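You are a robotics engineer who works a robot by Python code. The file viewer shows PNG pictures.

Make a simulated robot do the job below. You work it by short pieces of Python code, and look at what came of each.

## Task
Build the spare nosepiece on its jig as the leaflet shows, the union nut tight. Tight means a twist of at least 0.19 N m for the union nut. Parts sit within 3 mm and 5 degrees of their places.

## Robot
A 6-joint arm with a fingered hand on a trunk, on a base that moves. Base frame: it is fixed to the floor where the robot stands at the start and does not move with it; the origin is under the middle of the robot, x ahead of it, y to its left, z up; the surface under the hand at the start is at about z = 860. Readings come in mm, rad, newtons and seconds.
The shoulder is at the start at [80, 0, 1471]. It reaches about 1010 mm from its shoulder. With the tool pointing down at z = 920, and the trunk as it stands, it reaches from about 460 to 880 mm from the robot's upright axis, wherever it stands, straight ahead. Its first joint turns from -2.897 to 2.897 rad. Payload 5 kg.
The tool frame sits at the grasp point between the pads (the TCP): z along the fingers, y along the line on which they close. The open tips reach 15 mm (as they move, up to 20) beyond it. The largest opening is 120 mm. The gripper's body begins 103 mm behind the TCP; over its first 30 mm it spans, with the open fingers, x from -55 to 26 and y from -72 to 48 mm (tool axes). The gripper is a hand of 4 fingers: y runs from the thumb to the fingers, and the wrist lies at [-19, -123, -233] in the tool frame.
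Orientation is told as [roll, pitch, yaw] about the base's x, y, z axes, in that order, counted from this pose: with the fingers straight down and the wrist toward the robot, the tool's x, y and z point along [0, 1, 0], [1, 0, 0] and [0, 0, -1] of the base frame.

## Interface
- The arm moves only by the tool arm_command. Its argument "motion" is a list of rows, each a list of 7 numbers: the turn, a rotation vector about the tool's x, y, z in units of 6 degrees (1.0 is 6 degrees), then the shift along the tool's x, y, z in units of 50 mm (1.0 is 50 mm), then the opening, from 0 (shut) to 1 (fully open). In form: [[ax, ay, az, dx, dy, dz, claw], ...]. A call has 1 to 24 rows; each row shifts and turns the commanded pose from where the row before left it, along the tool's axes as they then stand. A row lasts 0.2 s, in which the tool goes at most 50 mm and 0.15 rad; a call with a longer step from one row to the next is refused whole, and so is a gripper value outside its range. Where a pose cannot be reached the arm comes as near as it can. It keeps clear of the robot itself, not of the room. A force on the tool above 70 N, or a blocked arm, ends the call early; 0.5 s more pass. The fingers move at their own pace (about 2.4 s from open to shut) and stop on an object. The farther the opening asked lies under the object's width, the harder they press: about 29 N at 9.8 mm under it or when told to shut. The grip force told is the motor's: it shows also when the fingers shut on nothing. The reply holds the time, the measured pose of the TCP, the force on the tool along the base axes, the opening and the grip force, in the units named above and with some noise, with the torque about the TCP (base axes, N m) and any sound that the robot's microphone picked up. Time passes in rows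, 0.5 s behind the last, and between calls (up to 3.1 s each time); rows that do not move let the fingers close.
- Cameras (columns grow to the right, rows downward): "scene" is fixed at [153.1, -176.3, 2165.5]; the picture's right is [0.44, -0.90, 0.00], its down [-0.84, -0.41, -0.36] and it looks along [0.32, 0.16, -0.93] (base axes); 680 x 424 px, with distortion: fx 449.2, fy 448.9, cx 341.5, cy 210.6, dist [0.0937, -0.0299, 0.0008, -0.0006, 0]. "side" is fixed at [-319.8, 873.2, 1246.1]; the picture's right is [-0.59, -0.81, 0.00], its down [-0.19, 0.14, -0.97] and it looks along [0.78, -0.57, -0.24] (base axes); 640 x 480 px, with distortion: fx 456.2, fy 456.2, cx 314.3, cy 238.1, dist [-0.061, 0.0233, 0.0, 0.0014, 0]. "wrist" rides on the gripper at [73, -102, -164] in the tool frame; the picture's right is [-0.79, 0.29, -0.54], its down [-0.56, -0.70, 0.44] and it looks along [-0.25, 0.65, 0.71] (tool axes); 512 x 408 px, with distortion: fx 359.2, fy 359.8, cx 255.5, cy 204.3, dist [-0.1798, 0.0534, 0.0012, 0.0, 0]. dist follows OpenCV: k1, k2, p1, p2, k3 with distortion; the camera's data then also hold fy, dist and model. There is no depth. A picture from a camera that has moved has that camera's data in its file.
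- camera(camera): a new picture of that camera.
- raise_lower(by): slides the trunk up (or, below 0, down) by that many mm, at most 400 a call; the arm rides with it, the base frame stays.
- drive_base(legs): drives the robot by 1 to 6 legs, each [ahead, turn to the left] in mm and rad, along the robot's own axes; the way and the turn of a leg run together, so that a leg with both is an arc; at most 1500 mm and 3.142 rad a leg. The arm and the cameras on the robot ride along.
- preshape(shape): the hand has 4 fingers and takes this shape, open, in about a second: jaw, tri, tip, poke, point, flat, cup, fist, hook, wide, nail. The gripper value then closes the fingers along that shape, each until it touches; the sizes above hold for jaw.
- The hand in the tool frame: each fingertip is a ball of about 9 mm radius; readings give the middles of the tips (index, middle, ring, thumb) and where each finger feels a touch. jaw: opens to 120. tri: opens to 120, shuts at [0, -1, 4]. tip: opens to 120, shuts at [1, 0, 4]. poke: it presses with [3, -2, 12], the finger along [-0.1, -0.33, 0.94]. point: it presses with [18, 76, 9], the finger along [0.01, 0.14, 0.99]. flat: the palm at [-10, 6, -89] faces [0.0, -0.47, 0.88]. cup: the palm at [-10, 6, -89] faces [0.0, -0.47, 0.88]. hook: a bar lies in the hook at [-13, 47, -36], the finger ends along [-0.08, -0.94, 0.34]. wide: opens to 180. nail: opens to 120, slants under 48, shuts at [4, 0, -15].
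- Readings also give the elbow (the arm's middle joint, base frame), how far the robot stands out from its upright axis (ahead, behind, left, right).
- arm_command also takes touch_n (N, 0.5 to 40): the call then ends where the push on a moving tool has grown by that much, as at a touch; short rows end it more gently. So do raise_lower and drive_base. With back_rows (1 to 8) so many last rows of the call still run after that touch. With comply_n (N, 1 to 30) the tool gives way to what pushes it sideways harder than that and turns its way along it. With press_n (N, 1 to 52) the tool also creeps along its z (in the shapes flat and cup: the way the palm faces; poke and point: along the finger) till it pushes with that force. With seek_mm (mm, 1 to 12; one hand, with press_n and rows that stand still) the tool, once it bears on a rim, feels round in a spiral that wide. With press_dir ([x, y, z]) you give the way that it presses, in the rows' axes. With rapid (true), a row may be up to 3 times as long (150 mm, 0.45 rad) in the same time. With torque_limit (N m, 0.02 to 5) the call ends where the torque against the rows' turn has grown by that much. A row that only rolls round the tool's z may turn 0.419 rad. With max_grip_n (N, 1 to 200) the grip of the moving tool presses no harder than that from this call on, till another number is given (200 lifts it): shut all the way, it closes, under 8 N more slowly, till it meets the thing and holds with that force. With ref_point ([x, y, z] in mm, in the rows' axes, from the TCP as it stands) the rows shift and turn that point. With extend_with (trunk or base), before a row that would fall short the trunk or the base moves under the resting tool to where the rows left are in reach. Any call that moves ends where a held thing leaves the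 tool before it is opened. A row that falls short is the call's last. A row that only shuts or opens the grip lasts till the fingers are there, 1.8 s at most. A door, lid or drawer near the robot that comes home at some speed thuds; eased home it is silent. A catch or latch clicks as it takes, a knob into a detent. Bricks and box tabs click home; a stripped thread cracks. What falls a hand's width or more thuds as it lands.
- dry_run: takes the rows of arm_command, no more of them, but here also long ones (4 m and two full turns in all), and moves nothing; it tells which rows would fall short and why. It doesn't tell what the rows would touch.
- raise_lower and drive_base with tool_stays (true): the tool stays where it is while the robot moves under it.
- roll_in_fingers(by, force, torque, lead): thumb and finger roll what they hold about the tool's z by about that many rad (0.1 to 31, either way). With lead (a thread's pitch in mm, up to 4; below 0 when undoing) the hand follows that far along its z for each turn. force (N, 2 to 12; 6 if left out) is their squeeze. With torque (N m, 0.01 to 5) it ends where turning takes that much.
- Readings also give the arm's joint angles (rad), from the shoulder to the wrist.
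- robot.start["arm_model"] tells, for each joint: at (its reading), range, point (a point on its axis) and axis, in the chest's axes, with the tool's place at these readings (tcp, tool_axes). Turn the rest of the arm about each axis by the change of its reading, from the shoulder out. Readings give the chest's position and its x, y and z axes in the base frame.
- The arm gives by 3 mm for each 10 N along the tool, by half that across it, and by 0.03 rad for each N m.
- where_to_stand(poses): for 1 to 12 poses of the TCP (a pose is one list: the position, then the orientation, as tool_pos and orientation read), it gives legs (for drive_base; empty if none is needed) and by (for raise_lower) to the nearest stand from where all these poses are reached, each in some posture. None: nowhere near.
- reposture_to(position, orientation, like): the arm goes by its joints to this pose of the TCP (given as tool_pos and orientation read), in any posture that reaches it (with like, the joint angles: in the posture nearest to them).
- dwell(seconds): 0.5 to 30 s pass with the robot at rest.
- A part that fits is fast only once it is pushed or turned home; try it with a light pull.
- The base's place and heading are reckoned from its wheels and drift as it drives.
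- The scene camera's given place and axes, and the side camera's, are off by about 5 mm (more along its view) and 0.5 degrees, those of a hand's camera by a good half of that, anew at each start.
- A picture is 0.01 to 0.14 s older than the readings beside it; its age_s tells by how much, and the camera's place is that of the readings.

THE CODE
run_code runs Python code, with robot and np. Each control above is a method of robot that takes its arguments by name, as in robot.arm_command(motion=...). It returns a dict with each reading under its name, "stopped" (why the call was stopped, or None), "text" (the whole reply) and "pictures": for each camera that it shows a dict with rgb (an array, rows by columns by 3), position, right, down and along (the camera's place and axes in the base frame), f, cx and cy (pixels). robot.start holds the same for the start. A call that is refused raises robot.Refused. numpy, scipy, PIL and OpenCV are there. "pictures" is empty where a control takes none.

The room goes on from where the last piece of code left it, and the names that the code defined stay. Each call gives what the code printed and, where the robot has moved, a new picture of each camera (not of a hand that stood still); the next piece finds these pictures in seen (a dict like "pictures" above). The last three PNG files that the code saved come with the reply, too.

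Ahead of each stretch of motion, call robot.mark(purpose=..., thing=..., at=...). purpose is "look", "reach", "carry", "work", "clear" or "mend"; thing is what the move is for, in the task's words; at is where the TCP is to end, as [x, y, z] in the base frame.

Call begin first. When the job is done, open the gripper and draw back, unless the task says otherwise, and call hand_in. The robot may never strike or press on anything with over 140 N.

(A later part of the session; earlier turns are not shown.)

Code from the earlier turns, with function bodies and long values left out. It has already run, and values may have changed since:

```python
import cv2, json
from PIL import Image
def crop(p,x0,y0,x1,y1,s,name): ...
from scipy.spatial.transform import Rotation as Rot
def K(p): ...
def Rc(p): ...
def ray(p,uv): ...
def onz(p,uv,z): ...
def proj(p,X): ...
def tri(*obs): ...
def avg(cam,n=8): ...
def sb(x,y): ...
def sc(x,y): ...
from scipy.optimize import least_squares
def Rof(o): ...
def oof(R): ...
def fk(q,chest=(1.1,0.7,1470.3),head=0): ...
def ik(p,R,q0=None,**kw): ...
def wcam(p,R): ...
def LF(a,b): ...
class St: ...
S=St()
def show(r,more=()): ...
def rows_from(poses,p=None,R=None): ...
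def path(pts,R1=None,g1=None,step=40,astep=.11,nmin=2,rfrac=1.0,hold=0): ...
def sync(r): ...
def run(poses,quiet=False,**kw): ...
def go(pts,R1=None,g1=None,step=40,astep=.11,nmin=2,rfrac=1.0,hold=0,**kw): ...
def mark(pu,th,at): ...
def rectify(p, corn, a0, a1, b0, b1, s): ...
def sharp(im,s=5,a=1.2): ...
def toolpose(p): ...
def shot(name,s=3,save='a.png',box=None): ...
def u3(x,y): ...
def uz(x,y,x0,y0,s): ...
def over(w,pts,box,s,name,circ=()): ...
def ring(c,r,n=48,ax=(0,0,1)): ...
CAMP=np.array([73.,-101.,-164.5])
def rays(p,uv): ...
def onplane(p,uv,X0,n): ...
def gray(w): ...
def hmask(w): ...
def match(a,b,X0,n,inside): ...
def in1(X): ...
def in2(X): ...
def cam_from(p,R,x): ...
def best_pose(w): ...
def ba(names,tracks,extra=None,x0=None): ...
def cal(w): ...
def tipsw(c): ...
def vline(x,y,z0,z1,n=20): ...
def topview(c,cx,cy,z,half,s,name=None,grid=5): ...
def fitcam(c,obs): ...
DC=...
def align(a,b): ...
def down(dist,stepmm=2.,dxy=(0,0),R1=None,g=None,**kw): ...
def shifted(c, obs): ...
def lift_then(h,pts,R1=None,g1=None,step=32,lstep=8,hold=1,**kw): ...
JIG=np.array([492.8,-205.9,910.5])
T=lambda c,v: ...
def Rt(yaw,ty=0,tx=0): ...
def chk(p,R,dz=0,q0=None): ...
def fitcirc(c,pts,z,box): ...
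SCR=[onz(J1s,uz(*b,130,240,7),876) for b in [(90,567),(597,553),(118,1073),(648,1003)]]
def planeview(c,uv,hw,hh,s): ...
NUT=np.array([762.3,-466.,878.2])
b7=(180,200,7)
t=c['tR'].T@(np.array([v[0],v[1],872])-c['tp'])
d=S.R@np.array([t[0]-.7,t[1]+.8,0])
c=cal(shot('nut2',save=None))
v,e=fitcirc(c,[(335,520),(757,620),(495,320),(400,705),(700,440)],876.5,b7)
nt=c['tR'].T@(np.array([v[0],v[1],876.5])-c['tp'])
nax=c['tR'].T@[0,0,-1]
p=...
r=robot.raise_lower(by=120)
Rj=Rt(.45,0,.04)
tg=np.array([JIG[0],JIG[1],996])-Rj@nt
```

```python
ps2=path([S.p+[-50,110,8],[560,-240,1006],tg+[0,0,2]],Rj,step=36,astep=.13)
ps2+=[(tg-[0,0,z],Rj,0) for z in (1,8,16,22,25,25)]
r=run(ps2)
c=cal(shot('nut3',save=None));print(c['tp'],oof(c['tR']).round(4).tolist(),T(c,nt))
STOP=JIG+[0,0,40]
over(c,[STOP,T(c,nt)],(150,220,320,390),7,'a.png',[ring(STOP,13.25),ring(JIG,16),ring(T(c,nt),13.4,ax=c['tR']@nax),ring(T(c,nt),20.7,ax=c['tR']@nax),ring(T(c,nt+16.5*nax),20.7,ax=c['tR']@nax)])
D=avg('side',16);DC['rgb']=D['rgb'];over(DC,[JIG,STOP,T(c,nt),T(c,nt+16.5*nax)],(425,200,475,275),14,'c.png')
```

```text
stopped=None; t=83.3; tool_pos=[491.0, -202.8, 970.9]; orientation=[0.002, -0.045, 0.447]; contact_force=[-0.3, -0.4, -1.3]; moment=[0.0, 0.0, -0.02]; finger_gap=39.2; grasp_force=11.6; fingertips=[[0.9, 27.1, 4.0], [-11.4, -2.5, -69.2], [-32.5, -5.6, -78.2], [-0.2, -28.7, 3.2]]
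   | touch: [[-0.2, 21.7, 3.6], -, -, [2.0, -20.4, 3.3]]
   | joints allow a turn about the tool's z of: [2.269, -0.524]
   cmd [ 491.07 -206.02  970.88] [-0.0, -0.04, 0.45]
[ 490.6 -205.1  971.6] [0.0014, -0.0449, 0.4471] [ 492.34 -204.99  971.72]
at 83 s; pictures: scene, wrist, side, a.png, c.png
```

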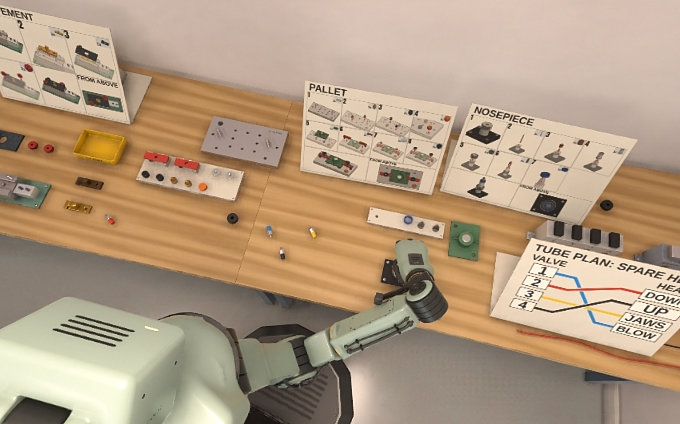

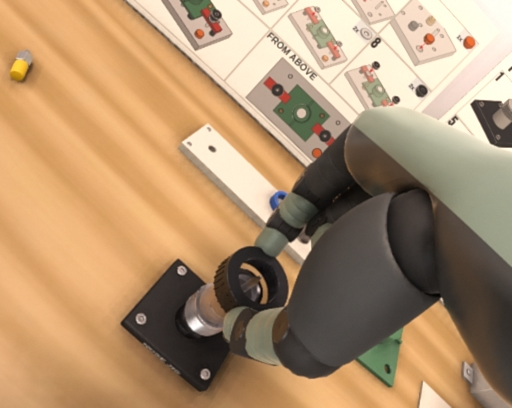

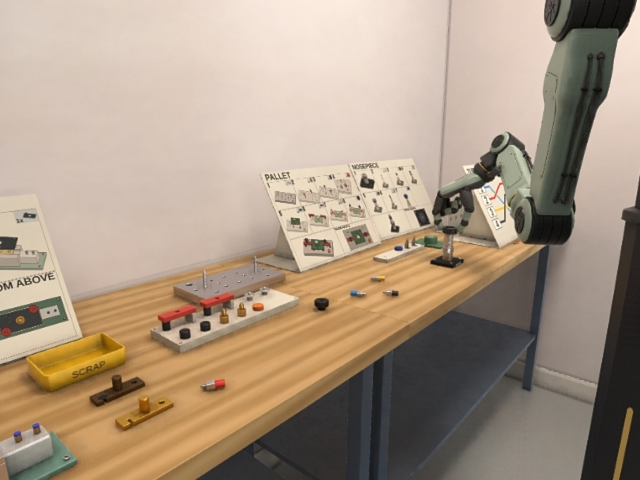

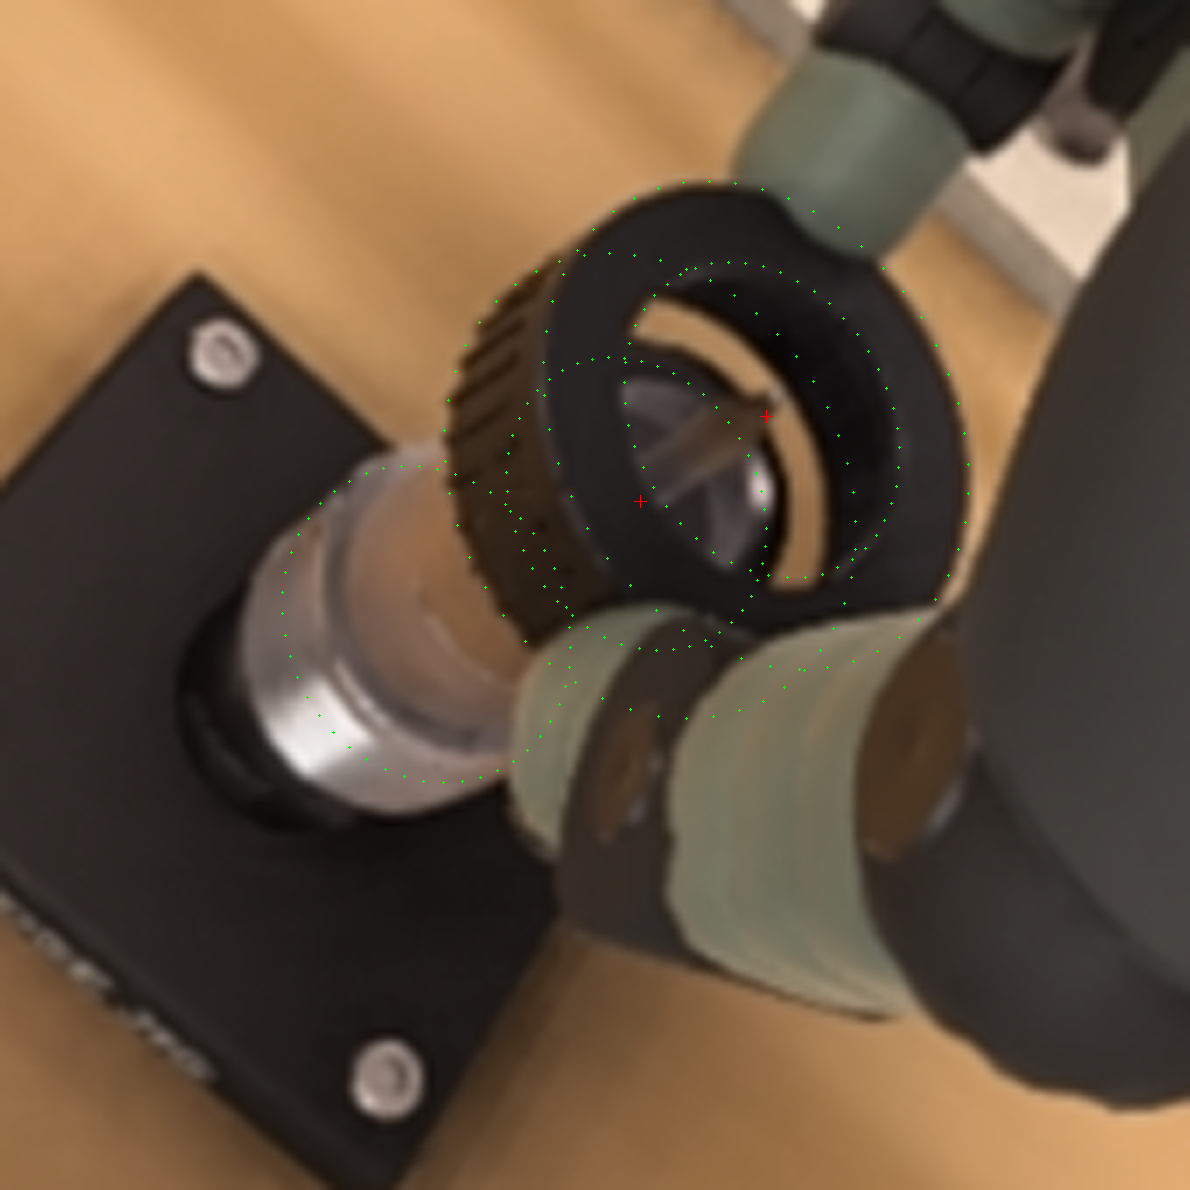

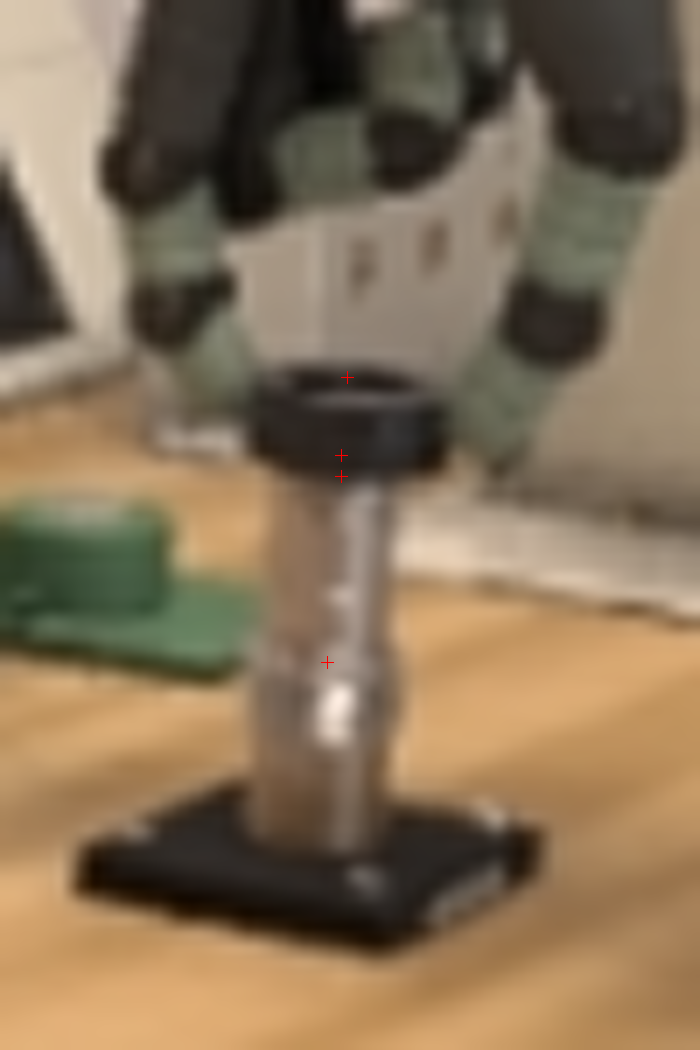

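```python
b7=(150,220,7)
cs=shifted(c,[(SCR[0],uz(224,353,*b7)),(SCR[3],uz(387,1078,*b7))])
def fitc_r(c,pts,z,box,rad):
    X=np.array([onz(c,uz(x,y,*box),z) for x,y in pts])[:,:2]
    s=least_squares(lambda v:np.linalg.norm(X-v[:2],axis=1)-rad,JIG[:2]);return s.x,np.abs(s.fun).max().round(2)
print('sleeve rim',fitc_r(cs,[(640,341),(700,355),(760,410),(793,500),(785,560)],950.5,b7,13.25))
print('bit tip',onz(cs,uz(772,399,*b7),973),'nut',T(cs,nt),T(cs,nt+[.5,-.6,-.7]))
print('nut rim',fitcirc(cs,[(548,380),(968,490),(715,183),(590,545),(920,310)],T(cs,nt)[2],b7))
```

```text
shift [-0.66  1.29 -1.03] [-0.1  0.2 -0.1 -0.2]
sleeve rim (array([ 495.1 , -204.95]), np.float64(0.11))
bit tip [ 491.36 -202.72  973.  ] nut [ 491.67 -203.7   970.69] [ 490.89 -203.52  971.36]
nut rim (array([ 491.6 , -204.05,   20.87]), np.float64(0.46))
at 83 s; pictures: none, as the robot has not moved
```

```python
mark('carry','union nut',[493,-206,922])
r=down(14,2.5,dxy=(2.7,-.9),touch_n=2.5)
c=cal(shot('nut4',save=None));print(c['tp'],oof(c['tR']).round(4).tolist(),T(c,nt))
over(c,[STOP,T(c,nt)],(150,220,320,390),7,'a.png',[ring(STOP,13.25),ring(T(c,nt),13.4,ax=c['tR']@nax)])
def gam(c,box,s,name,g=.55,k=300):
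    x0,y0,x1,y1=box;im=np.clip((c['rgb'][y0:y1,x0:x1]/255.)**g*k,0,255).astype(np.uint8);Image.fromarray(cv2.resize(im,None,fx=s,fy=s,interpolation=cv2.INTER_CUBIC)).save(name)
gam(c,(210,240,295,320),14,'b.png')
D=avg('side',16);DC['rgb']=D['rgb'];over(DC,[JIG,STOP,T(c,nt),T(c,nt+16.5*nax)],(425,200,475,275),14,'c.png')
```

```text
stopped=None; t=84.9; tool_pos=[493.2, -204.6, 956.6]; orientation=[0.001, -0.045, 0.448]; contact_force=[-0.4, 0.7, -1.3]; moment=[-0.03, 0.02, -0.03]; finger_gap=39.2; grasp_force=12.6; fingertips=[[0.9, 27.1, 4.0], [-11.4, -2.5, -69.2], [-32.5, -5.6, -78.2], [-0.2, -28.7, 3.2]]
   | touch: [[0.0, 20.6, 4.0], -, -, [0.7, -20.0, 3.1]]
   | joints allow a turn about the tool's z of: [2.269, -0.524]
   cmd [ 493.77 -206.92  956.88] [-0.0, -0.04, 0.45]
[ 493.26 -205.03  957.81] [0.0014, -0.0459, 0.4478] [ 495.   -204.91  957.93]
at 85 s; pictures: scene, wrist, side, a.png, b.png, c.png
```

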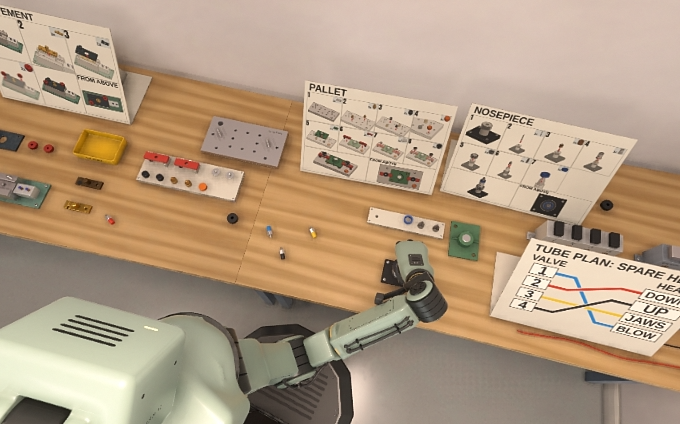

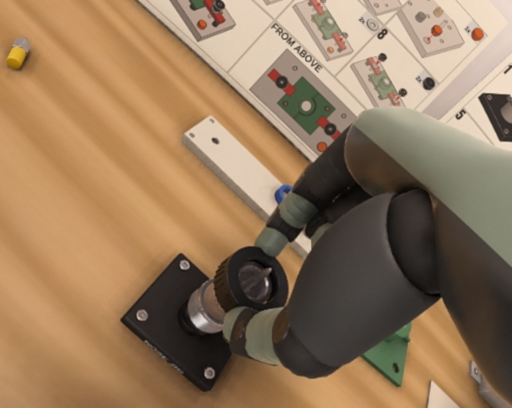

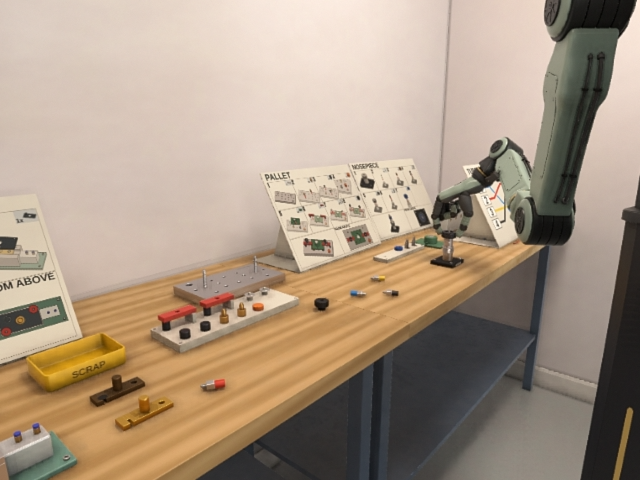

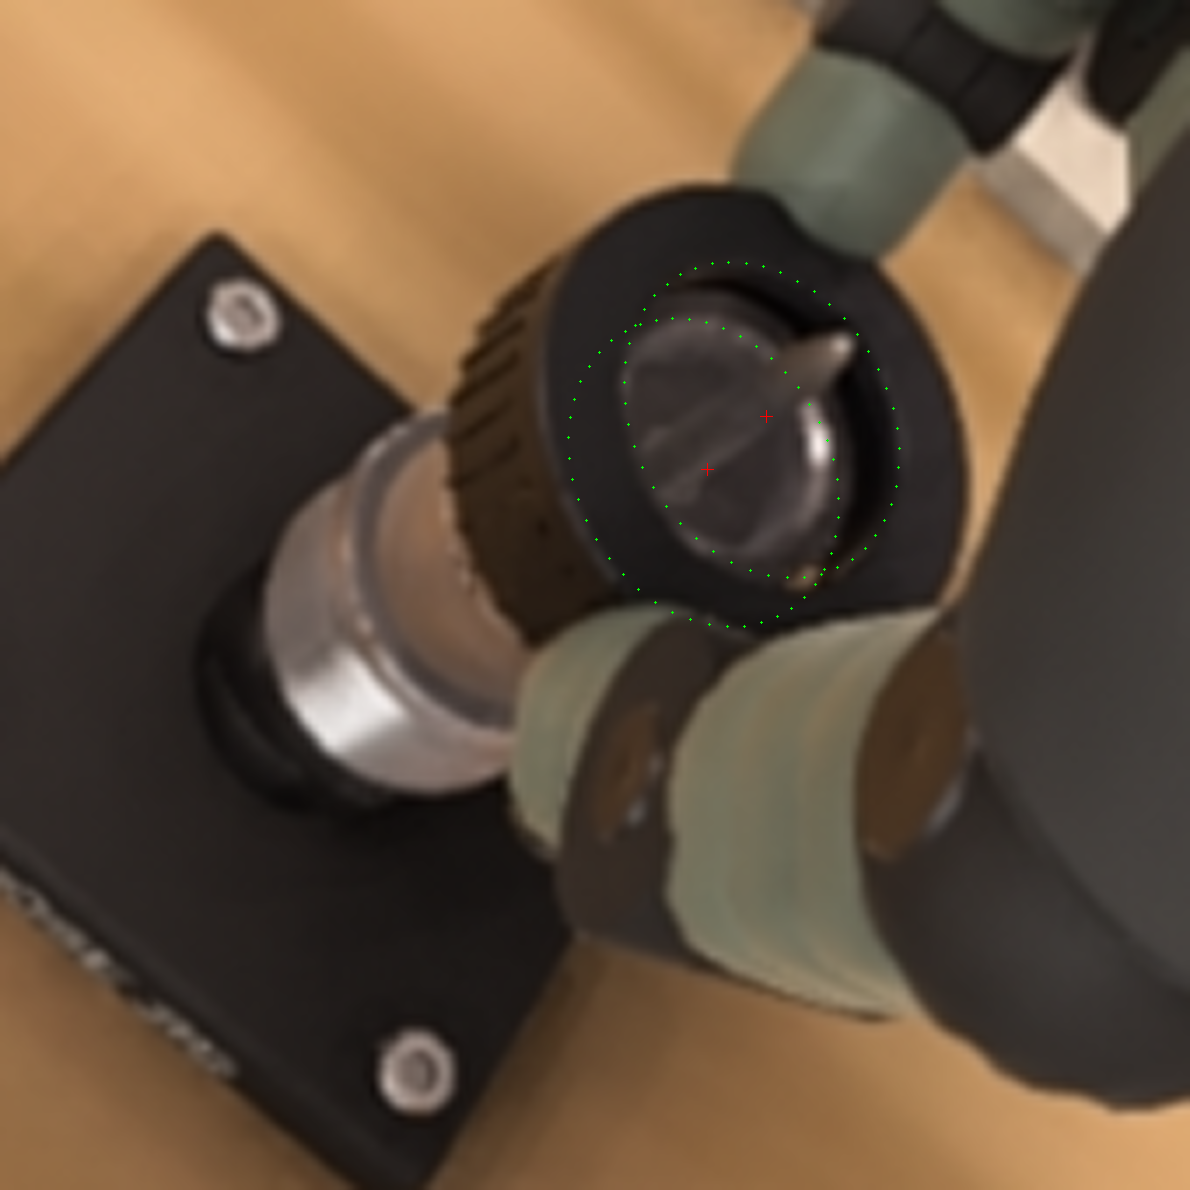

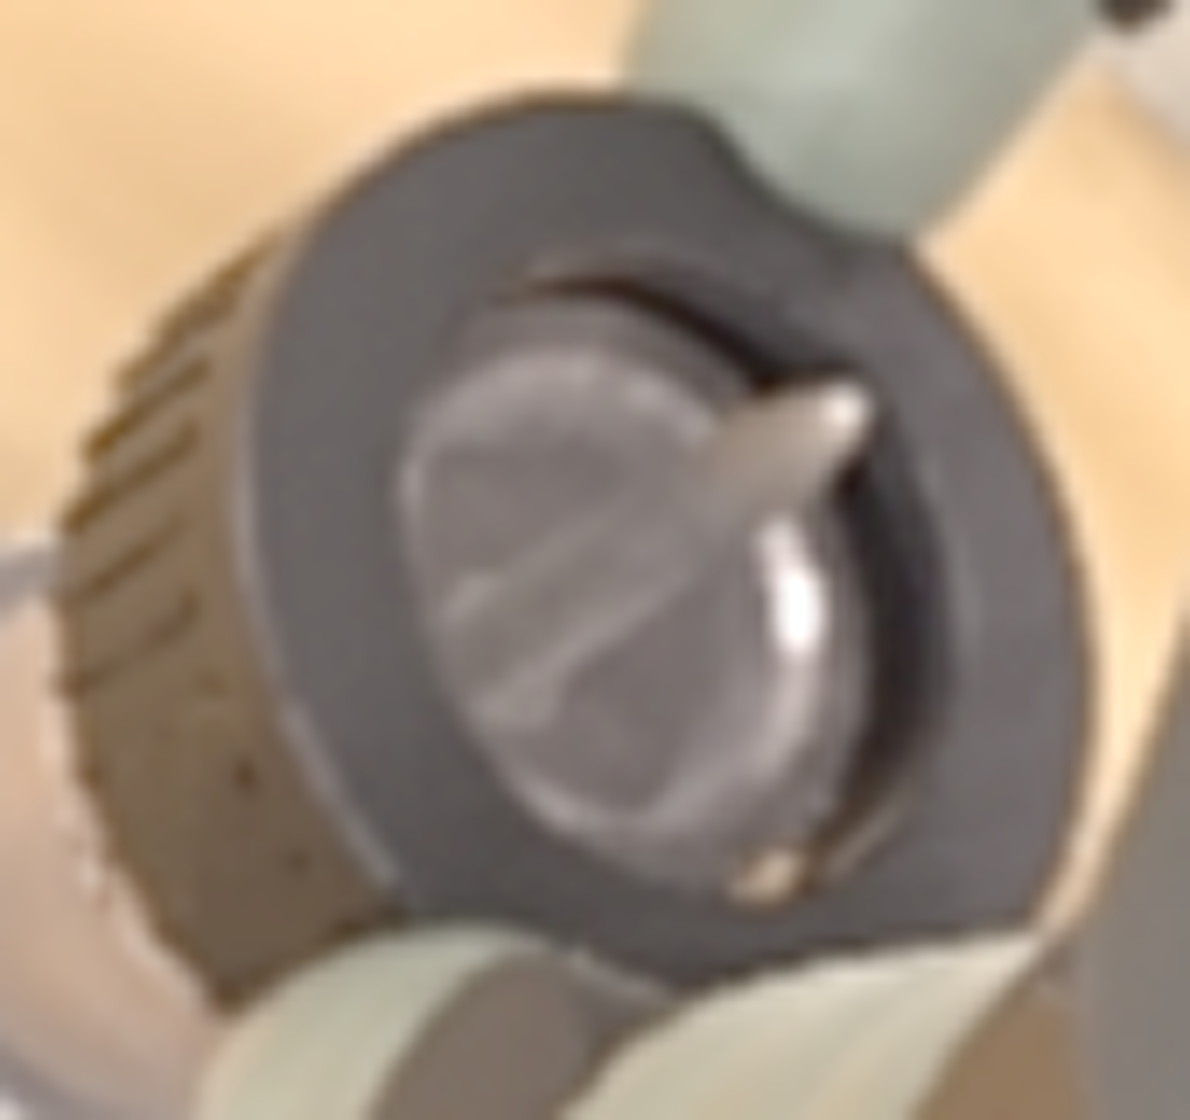

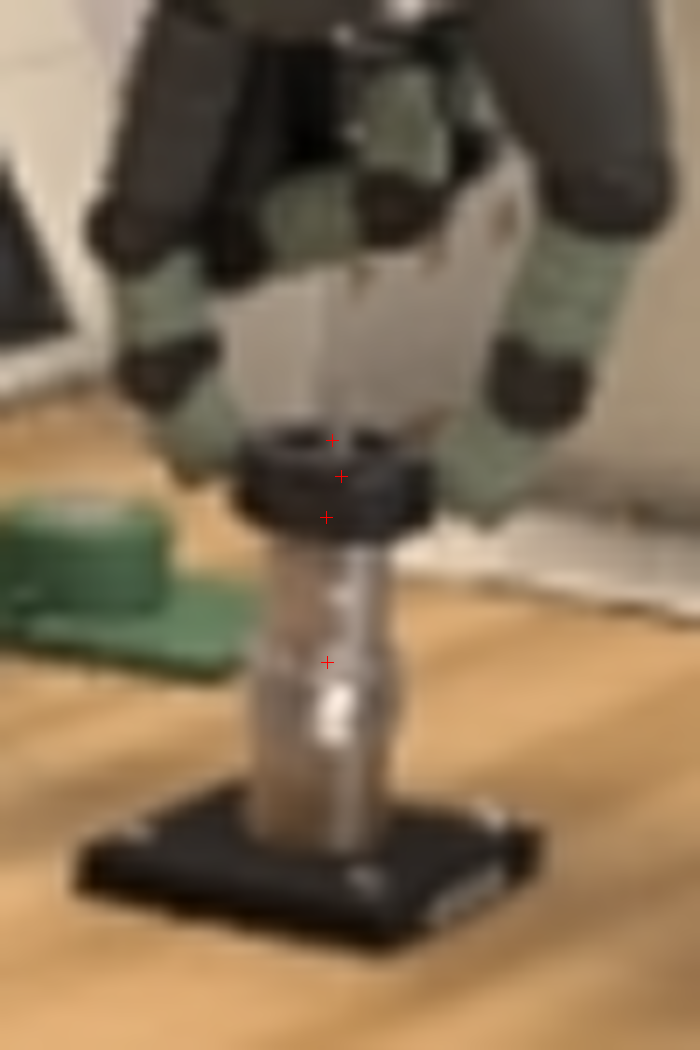

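```python
cs=shifted(c,[(SCR[0],uz(242,315,*b7)),(SCR[3],uz(416,1071,*b7))])
v,e=fitc_r(cs,[(560,298),(650,308),(755,385),(864,640),(848,780)],950.5,(210,240,14),13.2)
n_=T(cs,nt);print('sleeve',v,e,'nut',n_,'bit',onz(cs,uz(862,400,210,240,14),971))
d=np.clip(v-n_[:2],-1.5,1.5)*.7;print(d)
mark('carry','union nut',[493,-206,925])
p=S.p+[d[0],d[1],-.8]
ps_=[(p-[0,0,z],S.R,0) for z in [0,1.2,2.5,4,5.5,7,9,11.5,14,17,20,22.5,25,27,29,30.5,32,33.5,35,36.5,38,39.5,41,42.5]]
r=run(ps_,touch_n=3)
c=cal(shot('nut5',save=None));print(c['tp'],oof(c['tR']).round(4).tolist(),T(c,nt))
over(c,[STOP,T(c,nt)],(150,220,320,390),7,'a.png',[ring(STOP,13.25),ring(T(c,nt),13.4,ax=c['tR']@nax)])
D=avg('side',16);DC['rgb']=D['rgb'];over(DC,[JIG,STOP,T(c,nt),T(c,nt+16.5*nax)],(425,200,475,275),14,'c.png')
```

```text
shift [-0.21 -0.33 -0.65] [ 0.1  0.2 -0.1 -0.1]
sleeve [ 495.88 -204.97] 0.31 nut [ 494.79 -205.24  957.28] bit [ 494.8 -203.5  971. ]
[0.76 0.19]
stopped=stopped in row 18: the force on the tool changed by as much as was asked; the commanded pose now lies on the row's line, as far along as the tool got; t=89.0; tool_pos=[493.3, -205.5, 925.0]; orientation=[0.001, -0.045, 0.447]; contact_force=[-0.5, -0.7, 0.8]; moment=[-0.02, 0.02, 0.03]; finger_gap=39.2; grasp_force=11.5; fingertips=[[0.9, 27.1, 4.0], [-11.4, -2.5, -69.2], [-32.5, -5.6, -78.2], [-0.2, -28.7, 3.2]]
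   | touch: [[-0.1, 20.9, 4.1], -, -, [1.0, -20.3, 3.4]]
   | joints allow a turn about the tool's z of: [2.443, -0.698]
   | stopped in row 18: the force on the tool changed by as much as was asked; the commanded pose now lies on the row's line, as far along as the tool got
   cmd [ 493.3 -205.5  925. ] [0.001, -0.045, 0.447]
[ 492.95 -205.79  925.11] [0.0028, -0.046, 0.4465] [ 494.69 -205.67  925.24]
at 89 s; pictures: scene, wrist, side, a.png, c.png
```

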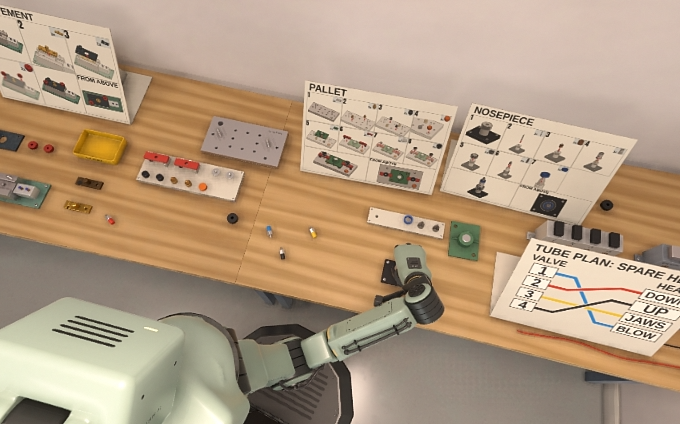

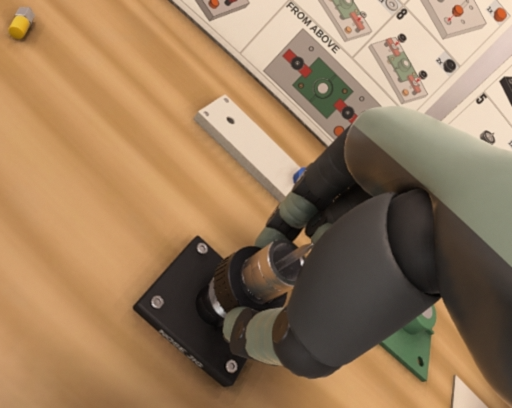

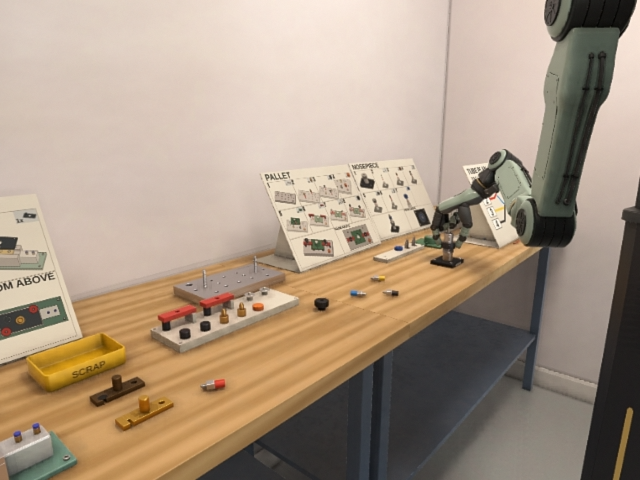

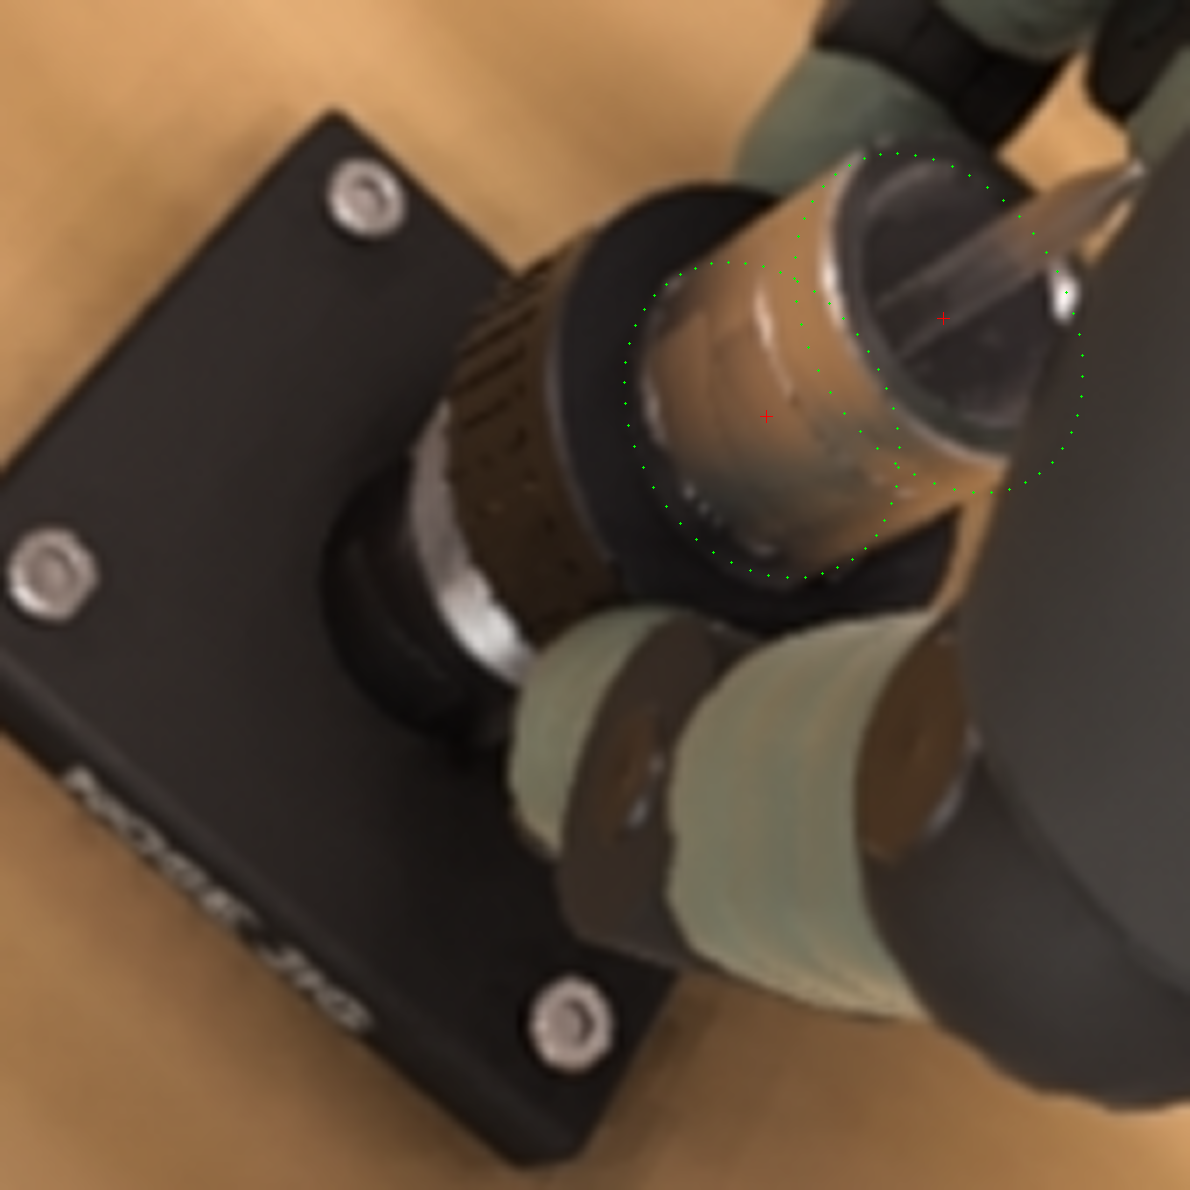

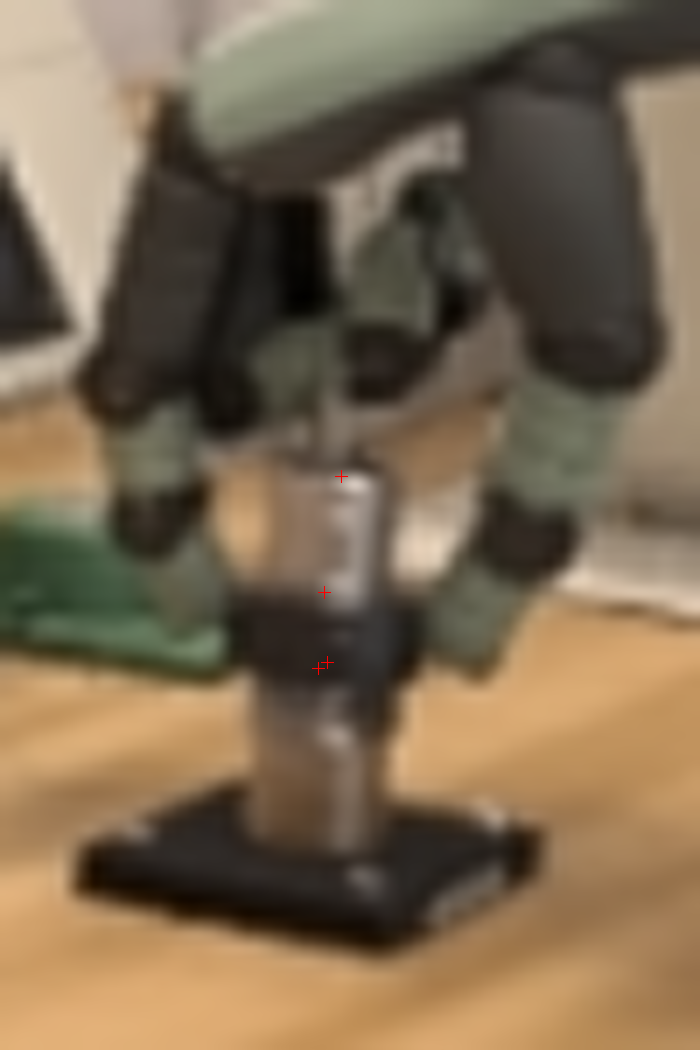

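```python
cs=shifted(c,[(SCR[0],uz(366,197,*b7)),(SCR[3],uz(571,1024,*b7)),(SCR[2],uz(52,574,*b7))])
n_=T(cs,nt);print('nut',n_,fitcirc(cs,[(552,380),(715,184),(600,545),(590,240),(945,570)],n_[2],b7))
print('sleeve top',fitc_r(cs,[(828,250),(850,165),(880,390),(990,463),(940,140)],950.5,b7,13.1))
for z in (896,898,900): print('thread bottom',z,fitc_r(cs,[(410,500),(438,600),(480,655),(520,683)],z,b7,16.3))
print('post foot',fitc_r(cs,[(322,590),(350,495),(370,690),(450,740)],872,b7,14))
print(S.r['moment'],S.r['joint angles'])
```

```text
shift [ 0.54 -0.35 -0.53] [ 0.   0.2 -0.  -0.3  0.   0.1]
nut [ 495.23 -206.03  924.7 ] (array([ 495.26, -206.05,   20.31]), np.float64(0.39))
sleeve top (array([ 496.56, -206.41]), np.float64(0.34))
thread bottom 896 (array([ 494.04, -205.31]), np.float64(0.05))
thread bottom 898 (array([ 492.84, -205.12]), np.float64(0.05))
thread bottom 900 (array([ 491.63, -204.94]), np.float64(0.06))
post foot (array([ 494.58, -205.64]), np.float64(0.28))
[-0.02, 0.02, 0.03] [0.749, 0.112, 0.0, 1.848, 0.635, -1.649, -1.04]
at 89 s; pictures: none, as the robot has not moved
```

```python
mark('work','union nut',S.p+[-2,0,-2])
p=S.p+[-2.0,.3,0]
ps_=[(S.p+[-1,.1,.2],S.R,0),(p,S.R,0)]+[(p-[0,0,z],S.R,0) for z in np.arange(.7,7,.7)]
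r=run(ps_,touch_n=4)
c=cal(shot('nut6',save=None));print(c['tp'],oof(c['tR']).round(4).tolist(),T(c,nt))
over(c,[STOP,T(c,nt)],(150,220,320,390),7,'a.png',[ring(STOP,13.25),ring(T(c,nt),13.4,ax=c['tR']@nax)])
D=avg('side',16);DC['rgb']=D['rgb'];over(DC,[JIG,STOP,T(c,nt),T(c,nt+16.5*nax)],(425,200,475,275),14,'c.png')
```

```text
stopped=stopped in row 11: the force on the tool changed by as much as was asked; the commanded pose now lies on the row's line, as far along as the tool got; t=91.7; tool_pos=[492.2, -205.9, 921.7]; orientation=[0.001, -0.045, 0.447]; contact_force=[-0.2, -0.7, 1.8]; moment=[0.0, 0.01, 0.03]; finger_gap=39.9; grasp_force=12.2; fingertips=[[0.9, 27.1, 4.0], [-11.4, -2.5, -69.2], [-32.5, -5.6, -78.2], [0.4, -26.5, 3.1]]
   | touch: [[-0.3, 21.2, 4.0], -, -, [-0.4, -20.5, 2.6]]
   | joints allow a turn about the tool's z of: [2.443, -0.698]
   | stopped in row 11: the force on the tool changed by as much as was asked; the commanded pose now lies on the row's line, as far along as the tool got
   cmd [ 492.2 -205.9  921.7] [0.001, -0.045, 0.447]
[ 491.75 -205.    921.27] [0.0025, -0.0463, 0.4482] [ 493.48 -204.89  921.4 ]
at 92 s; pictures: scene, wrist, side, a.png, c.png
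```

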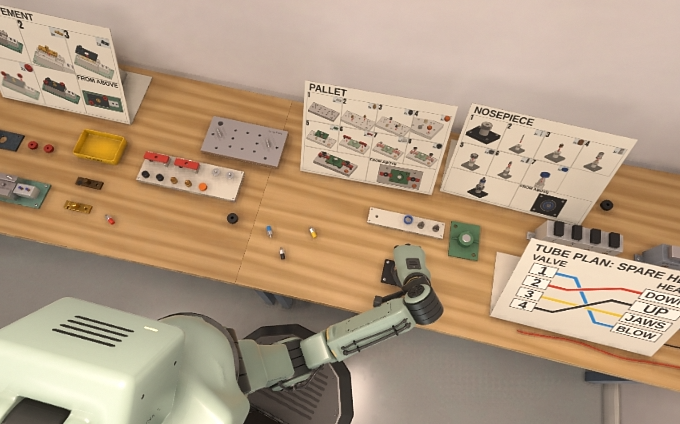

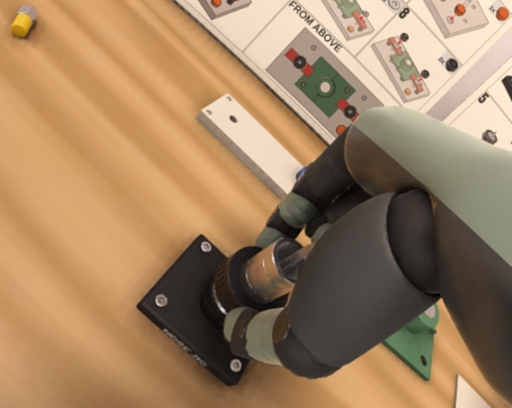

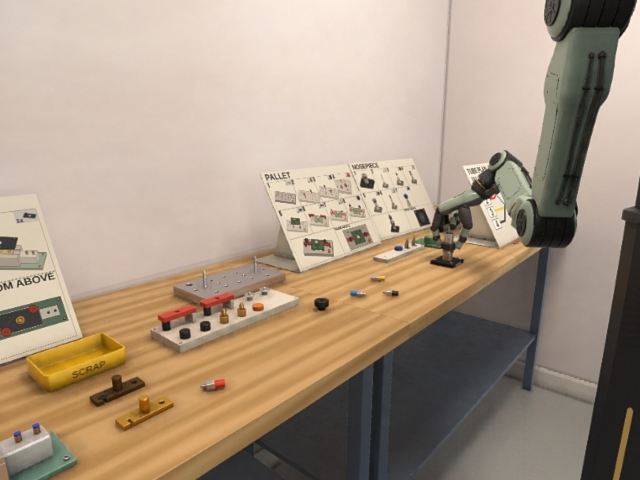

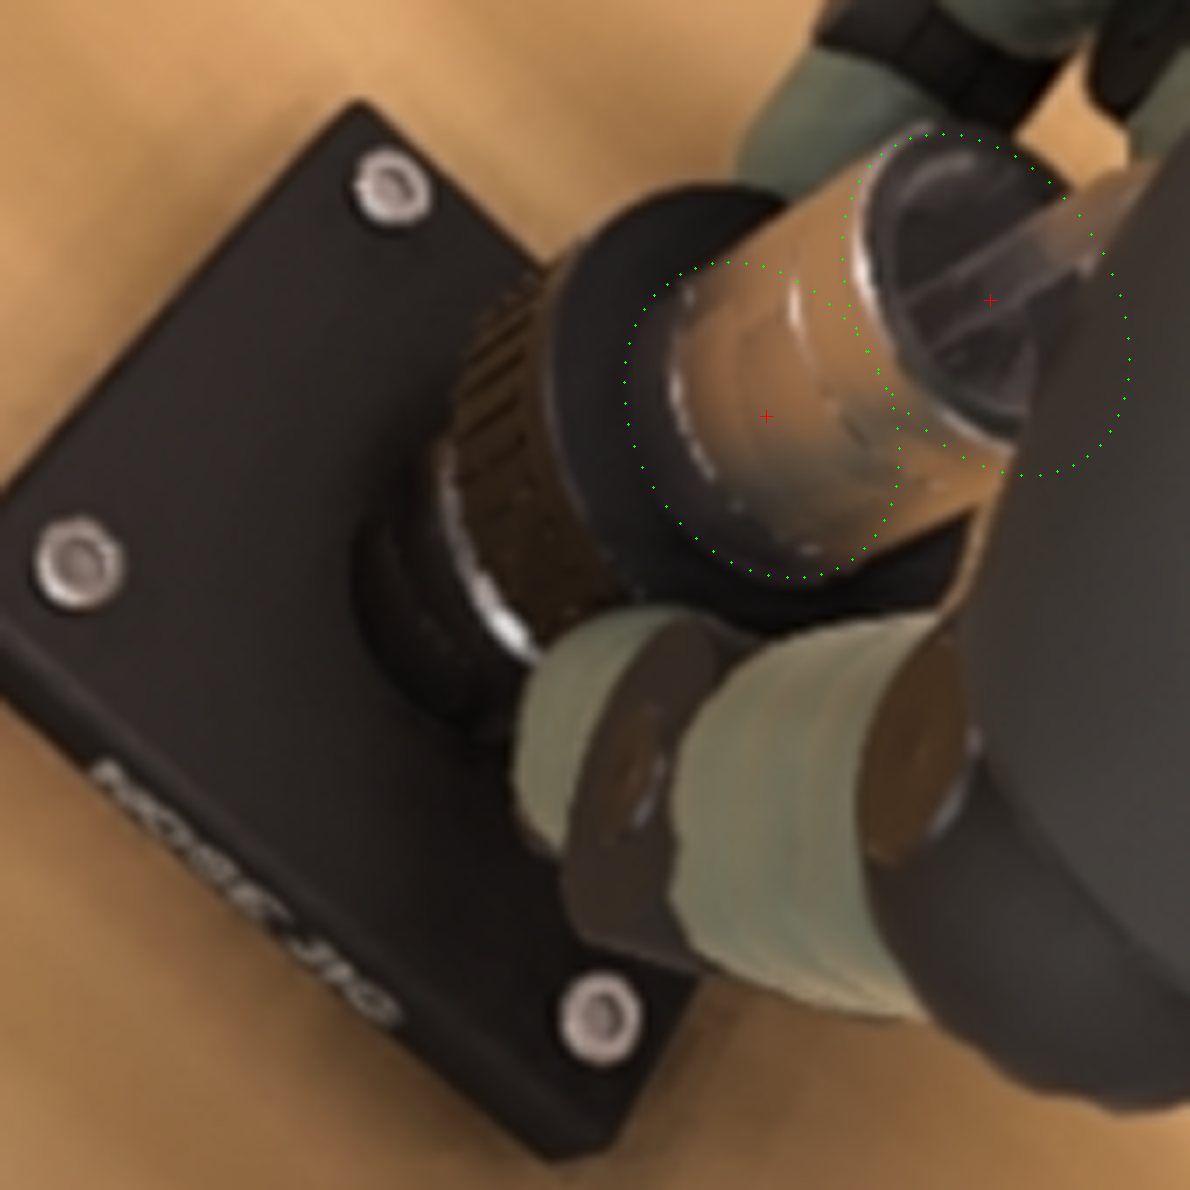

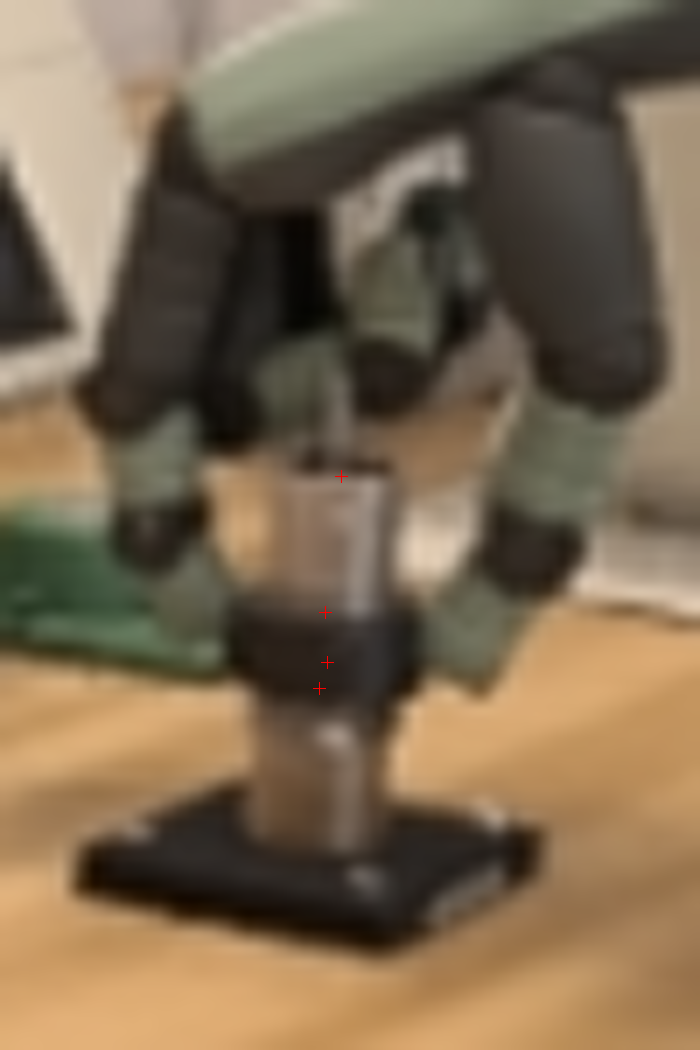

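```python
nc=np.array([-.3,.8,0])
def turn(dyaw,da=.147,dz=0,g=None):
    n=int(np.ceil(abs(dyaw)/da));cen=S.p+S.R@nc;out=[]
    for i in range(1,n+1):
        R=Rot.from_euler('z',dyaw*i/n).as_matrix()@S.R
        out.append((cen-R@nc-[0,0,dz*i/n],R,S.g if g is None else g))
    return out
ps_=turn(-2.3);print(robot.dry_run(motion=rows_from(ps_))['text'])
mark('work','union nut',S.p)
r=run(ps_,press_n=4,torque_limit=.12)
c=cal(shot('nut7',save=None));print(c['tp'],oof(c['tR']).round(4).tolist(),T(c,nt))
over(c,[STOP,T(c,nt)],(150,220,320,390),7,'a.png',[ring(STOP,13.25),ring(T(c,nt),13.4,ax=c['tR']@nax)])
D=avg('side',16);DC['rgb']=D['rgb'];over(DC,[JIG,STOP,T(c,nt),T(c,nt+16.5*nax)],(425,200,475,275),14,'c.png')
```

```text
every row is in reach
fingertips at the last pose, as now bent (base frame): [[487.0, -230.0, 919.0], [484.0, -195.0, 991.0], [465.0, -187.0, 1000.0], [502.0, -178.0, 918.0]]
stopped=None; t=95.3; tool_pos=[492.8, -205.1, 921.5]; orientation=[0.002, -0.045, -1.853]; contact_force=[-2.6, 2.8, 4.0]; moment=[0.1, -0.01, 0.03]; finger_gap=38.6; grasp_force=11.6; fingertips=[[0.9, 27.1, 4.0], [-11.4, -2.5, -69.2], [-32.5, -5.6, -78.2], [-0.6, -27.5, 3.8]]
   | touch: [[0.2, 20.7, 4.1], -, -, [-0.4, -20.9, 2.5]]
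   | joints allow a turn about the tool's z of: [0.175, -2.967]
   cmd [ 492.8 -205.1  921.5] [0.002, -0.045, -1.853]
[ 493.39 -204.51  921.61] [0.0015, -0.0478, -1.8547] [ 492.32 -205.88  921.74]
at 95 s; pictures: scene, wrist, side, a.png, c.png
```

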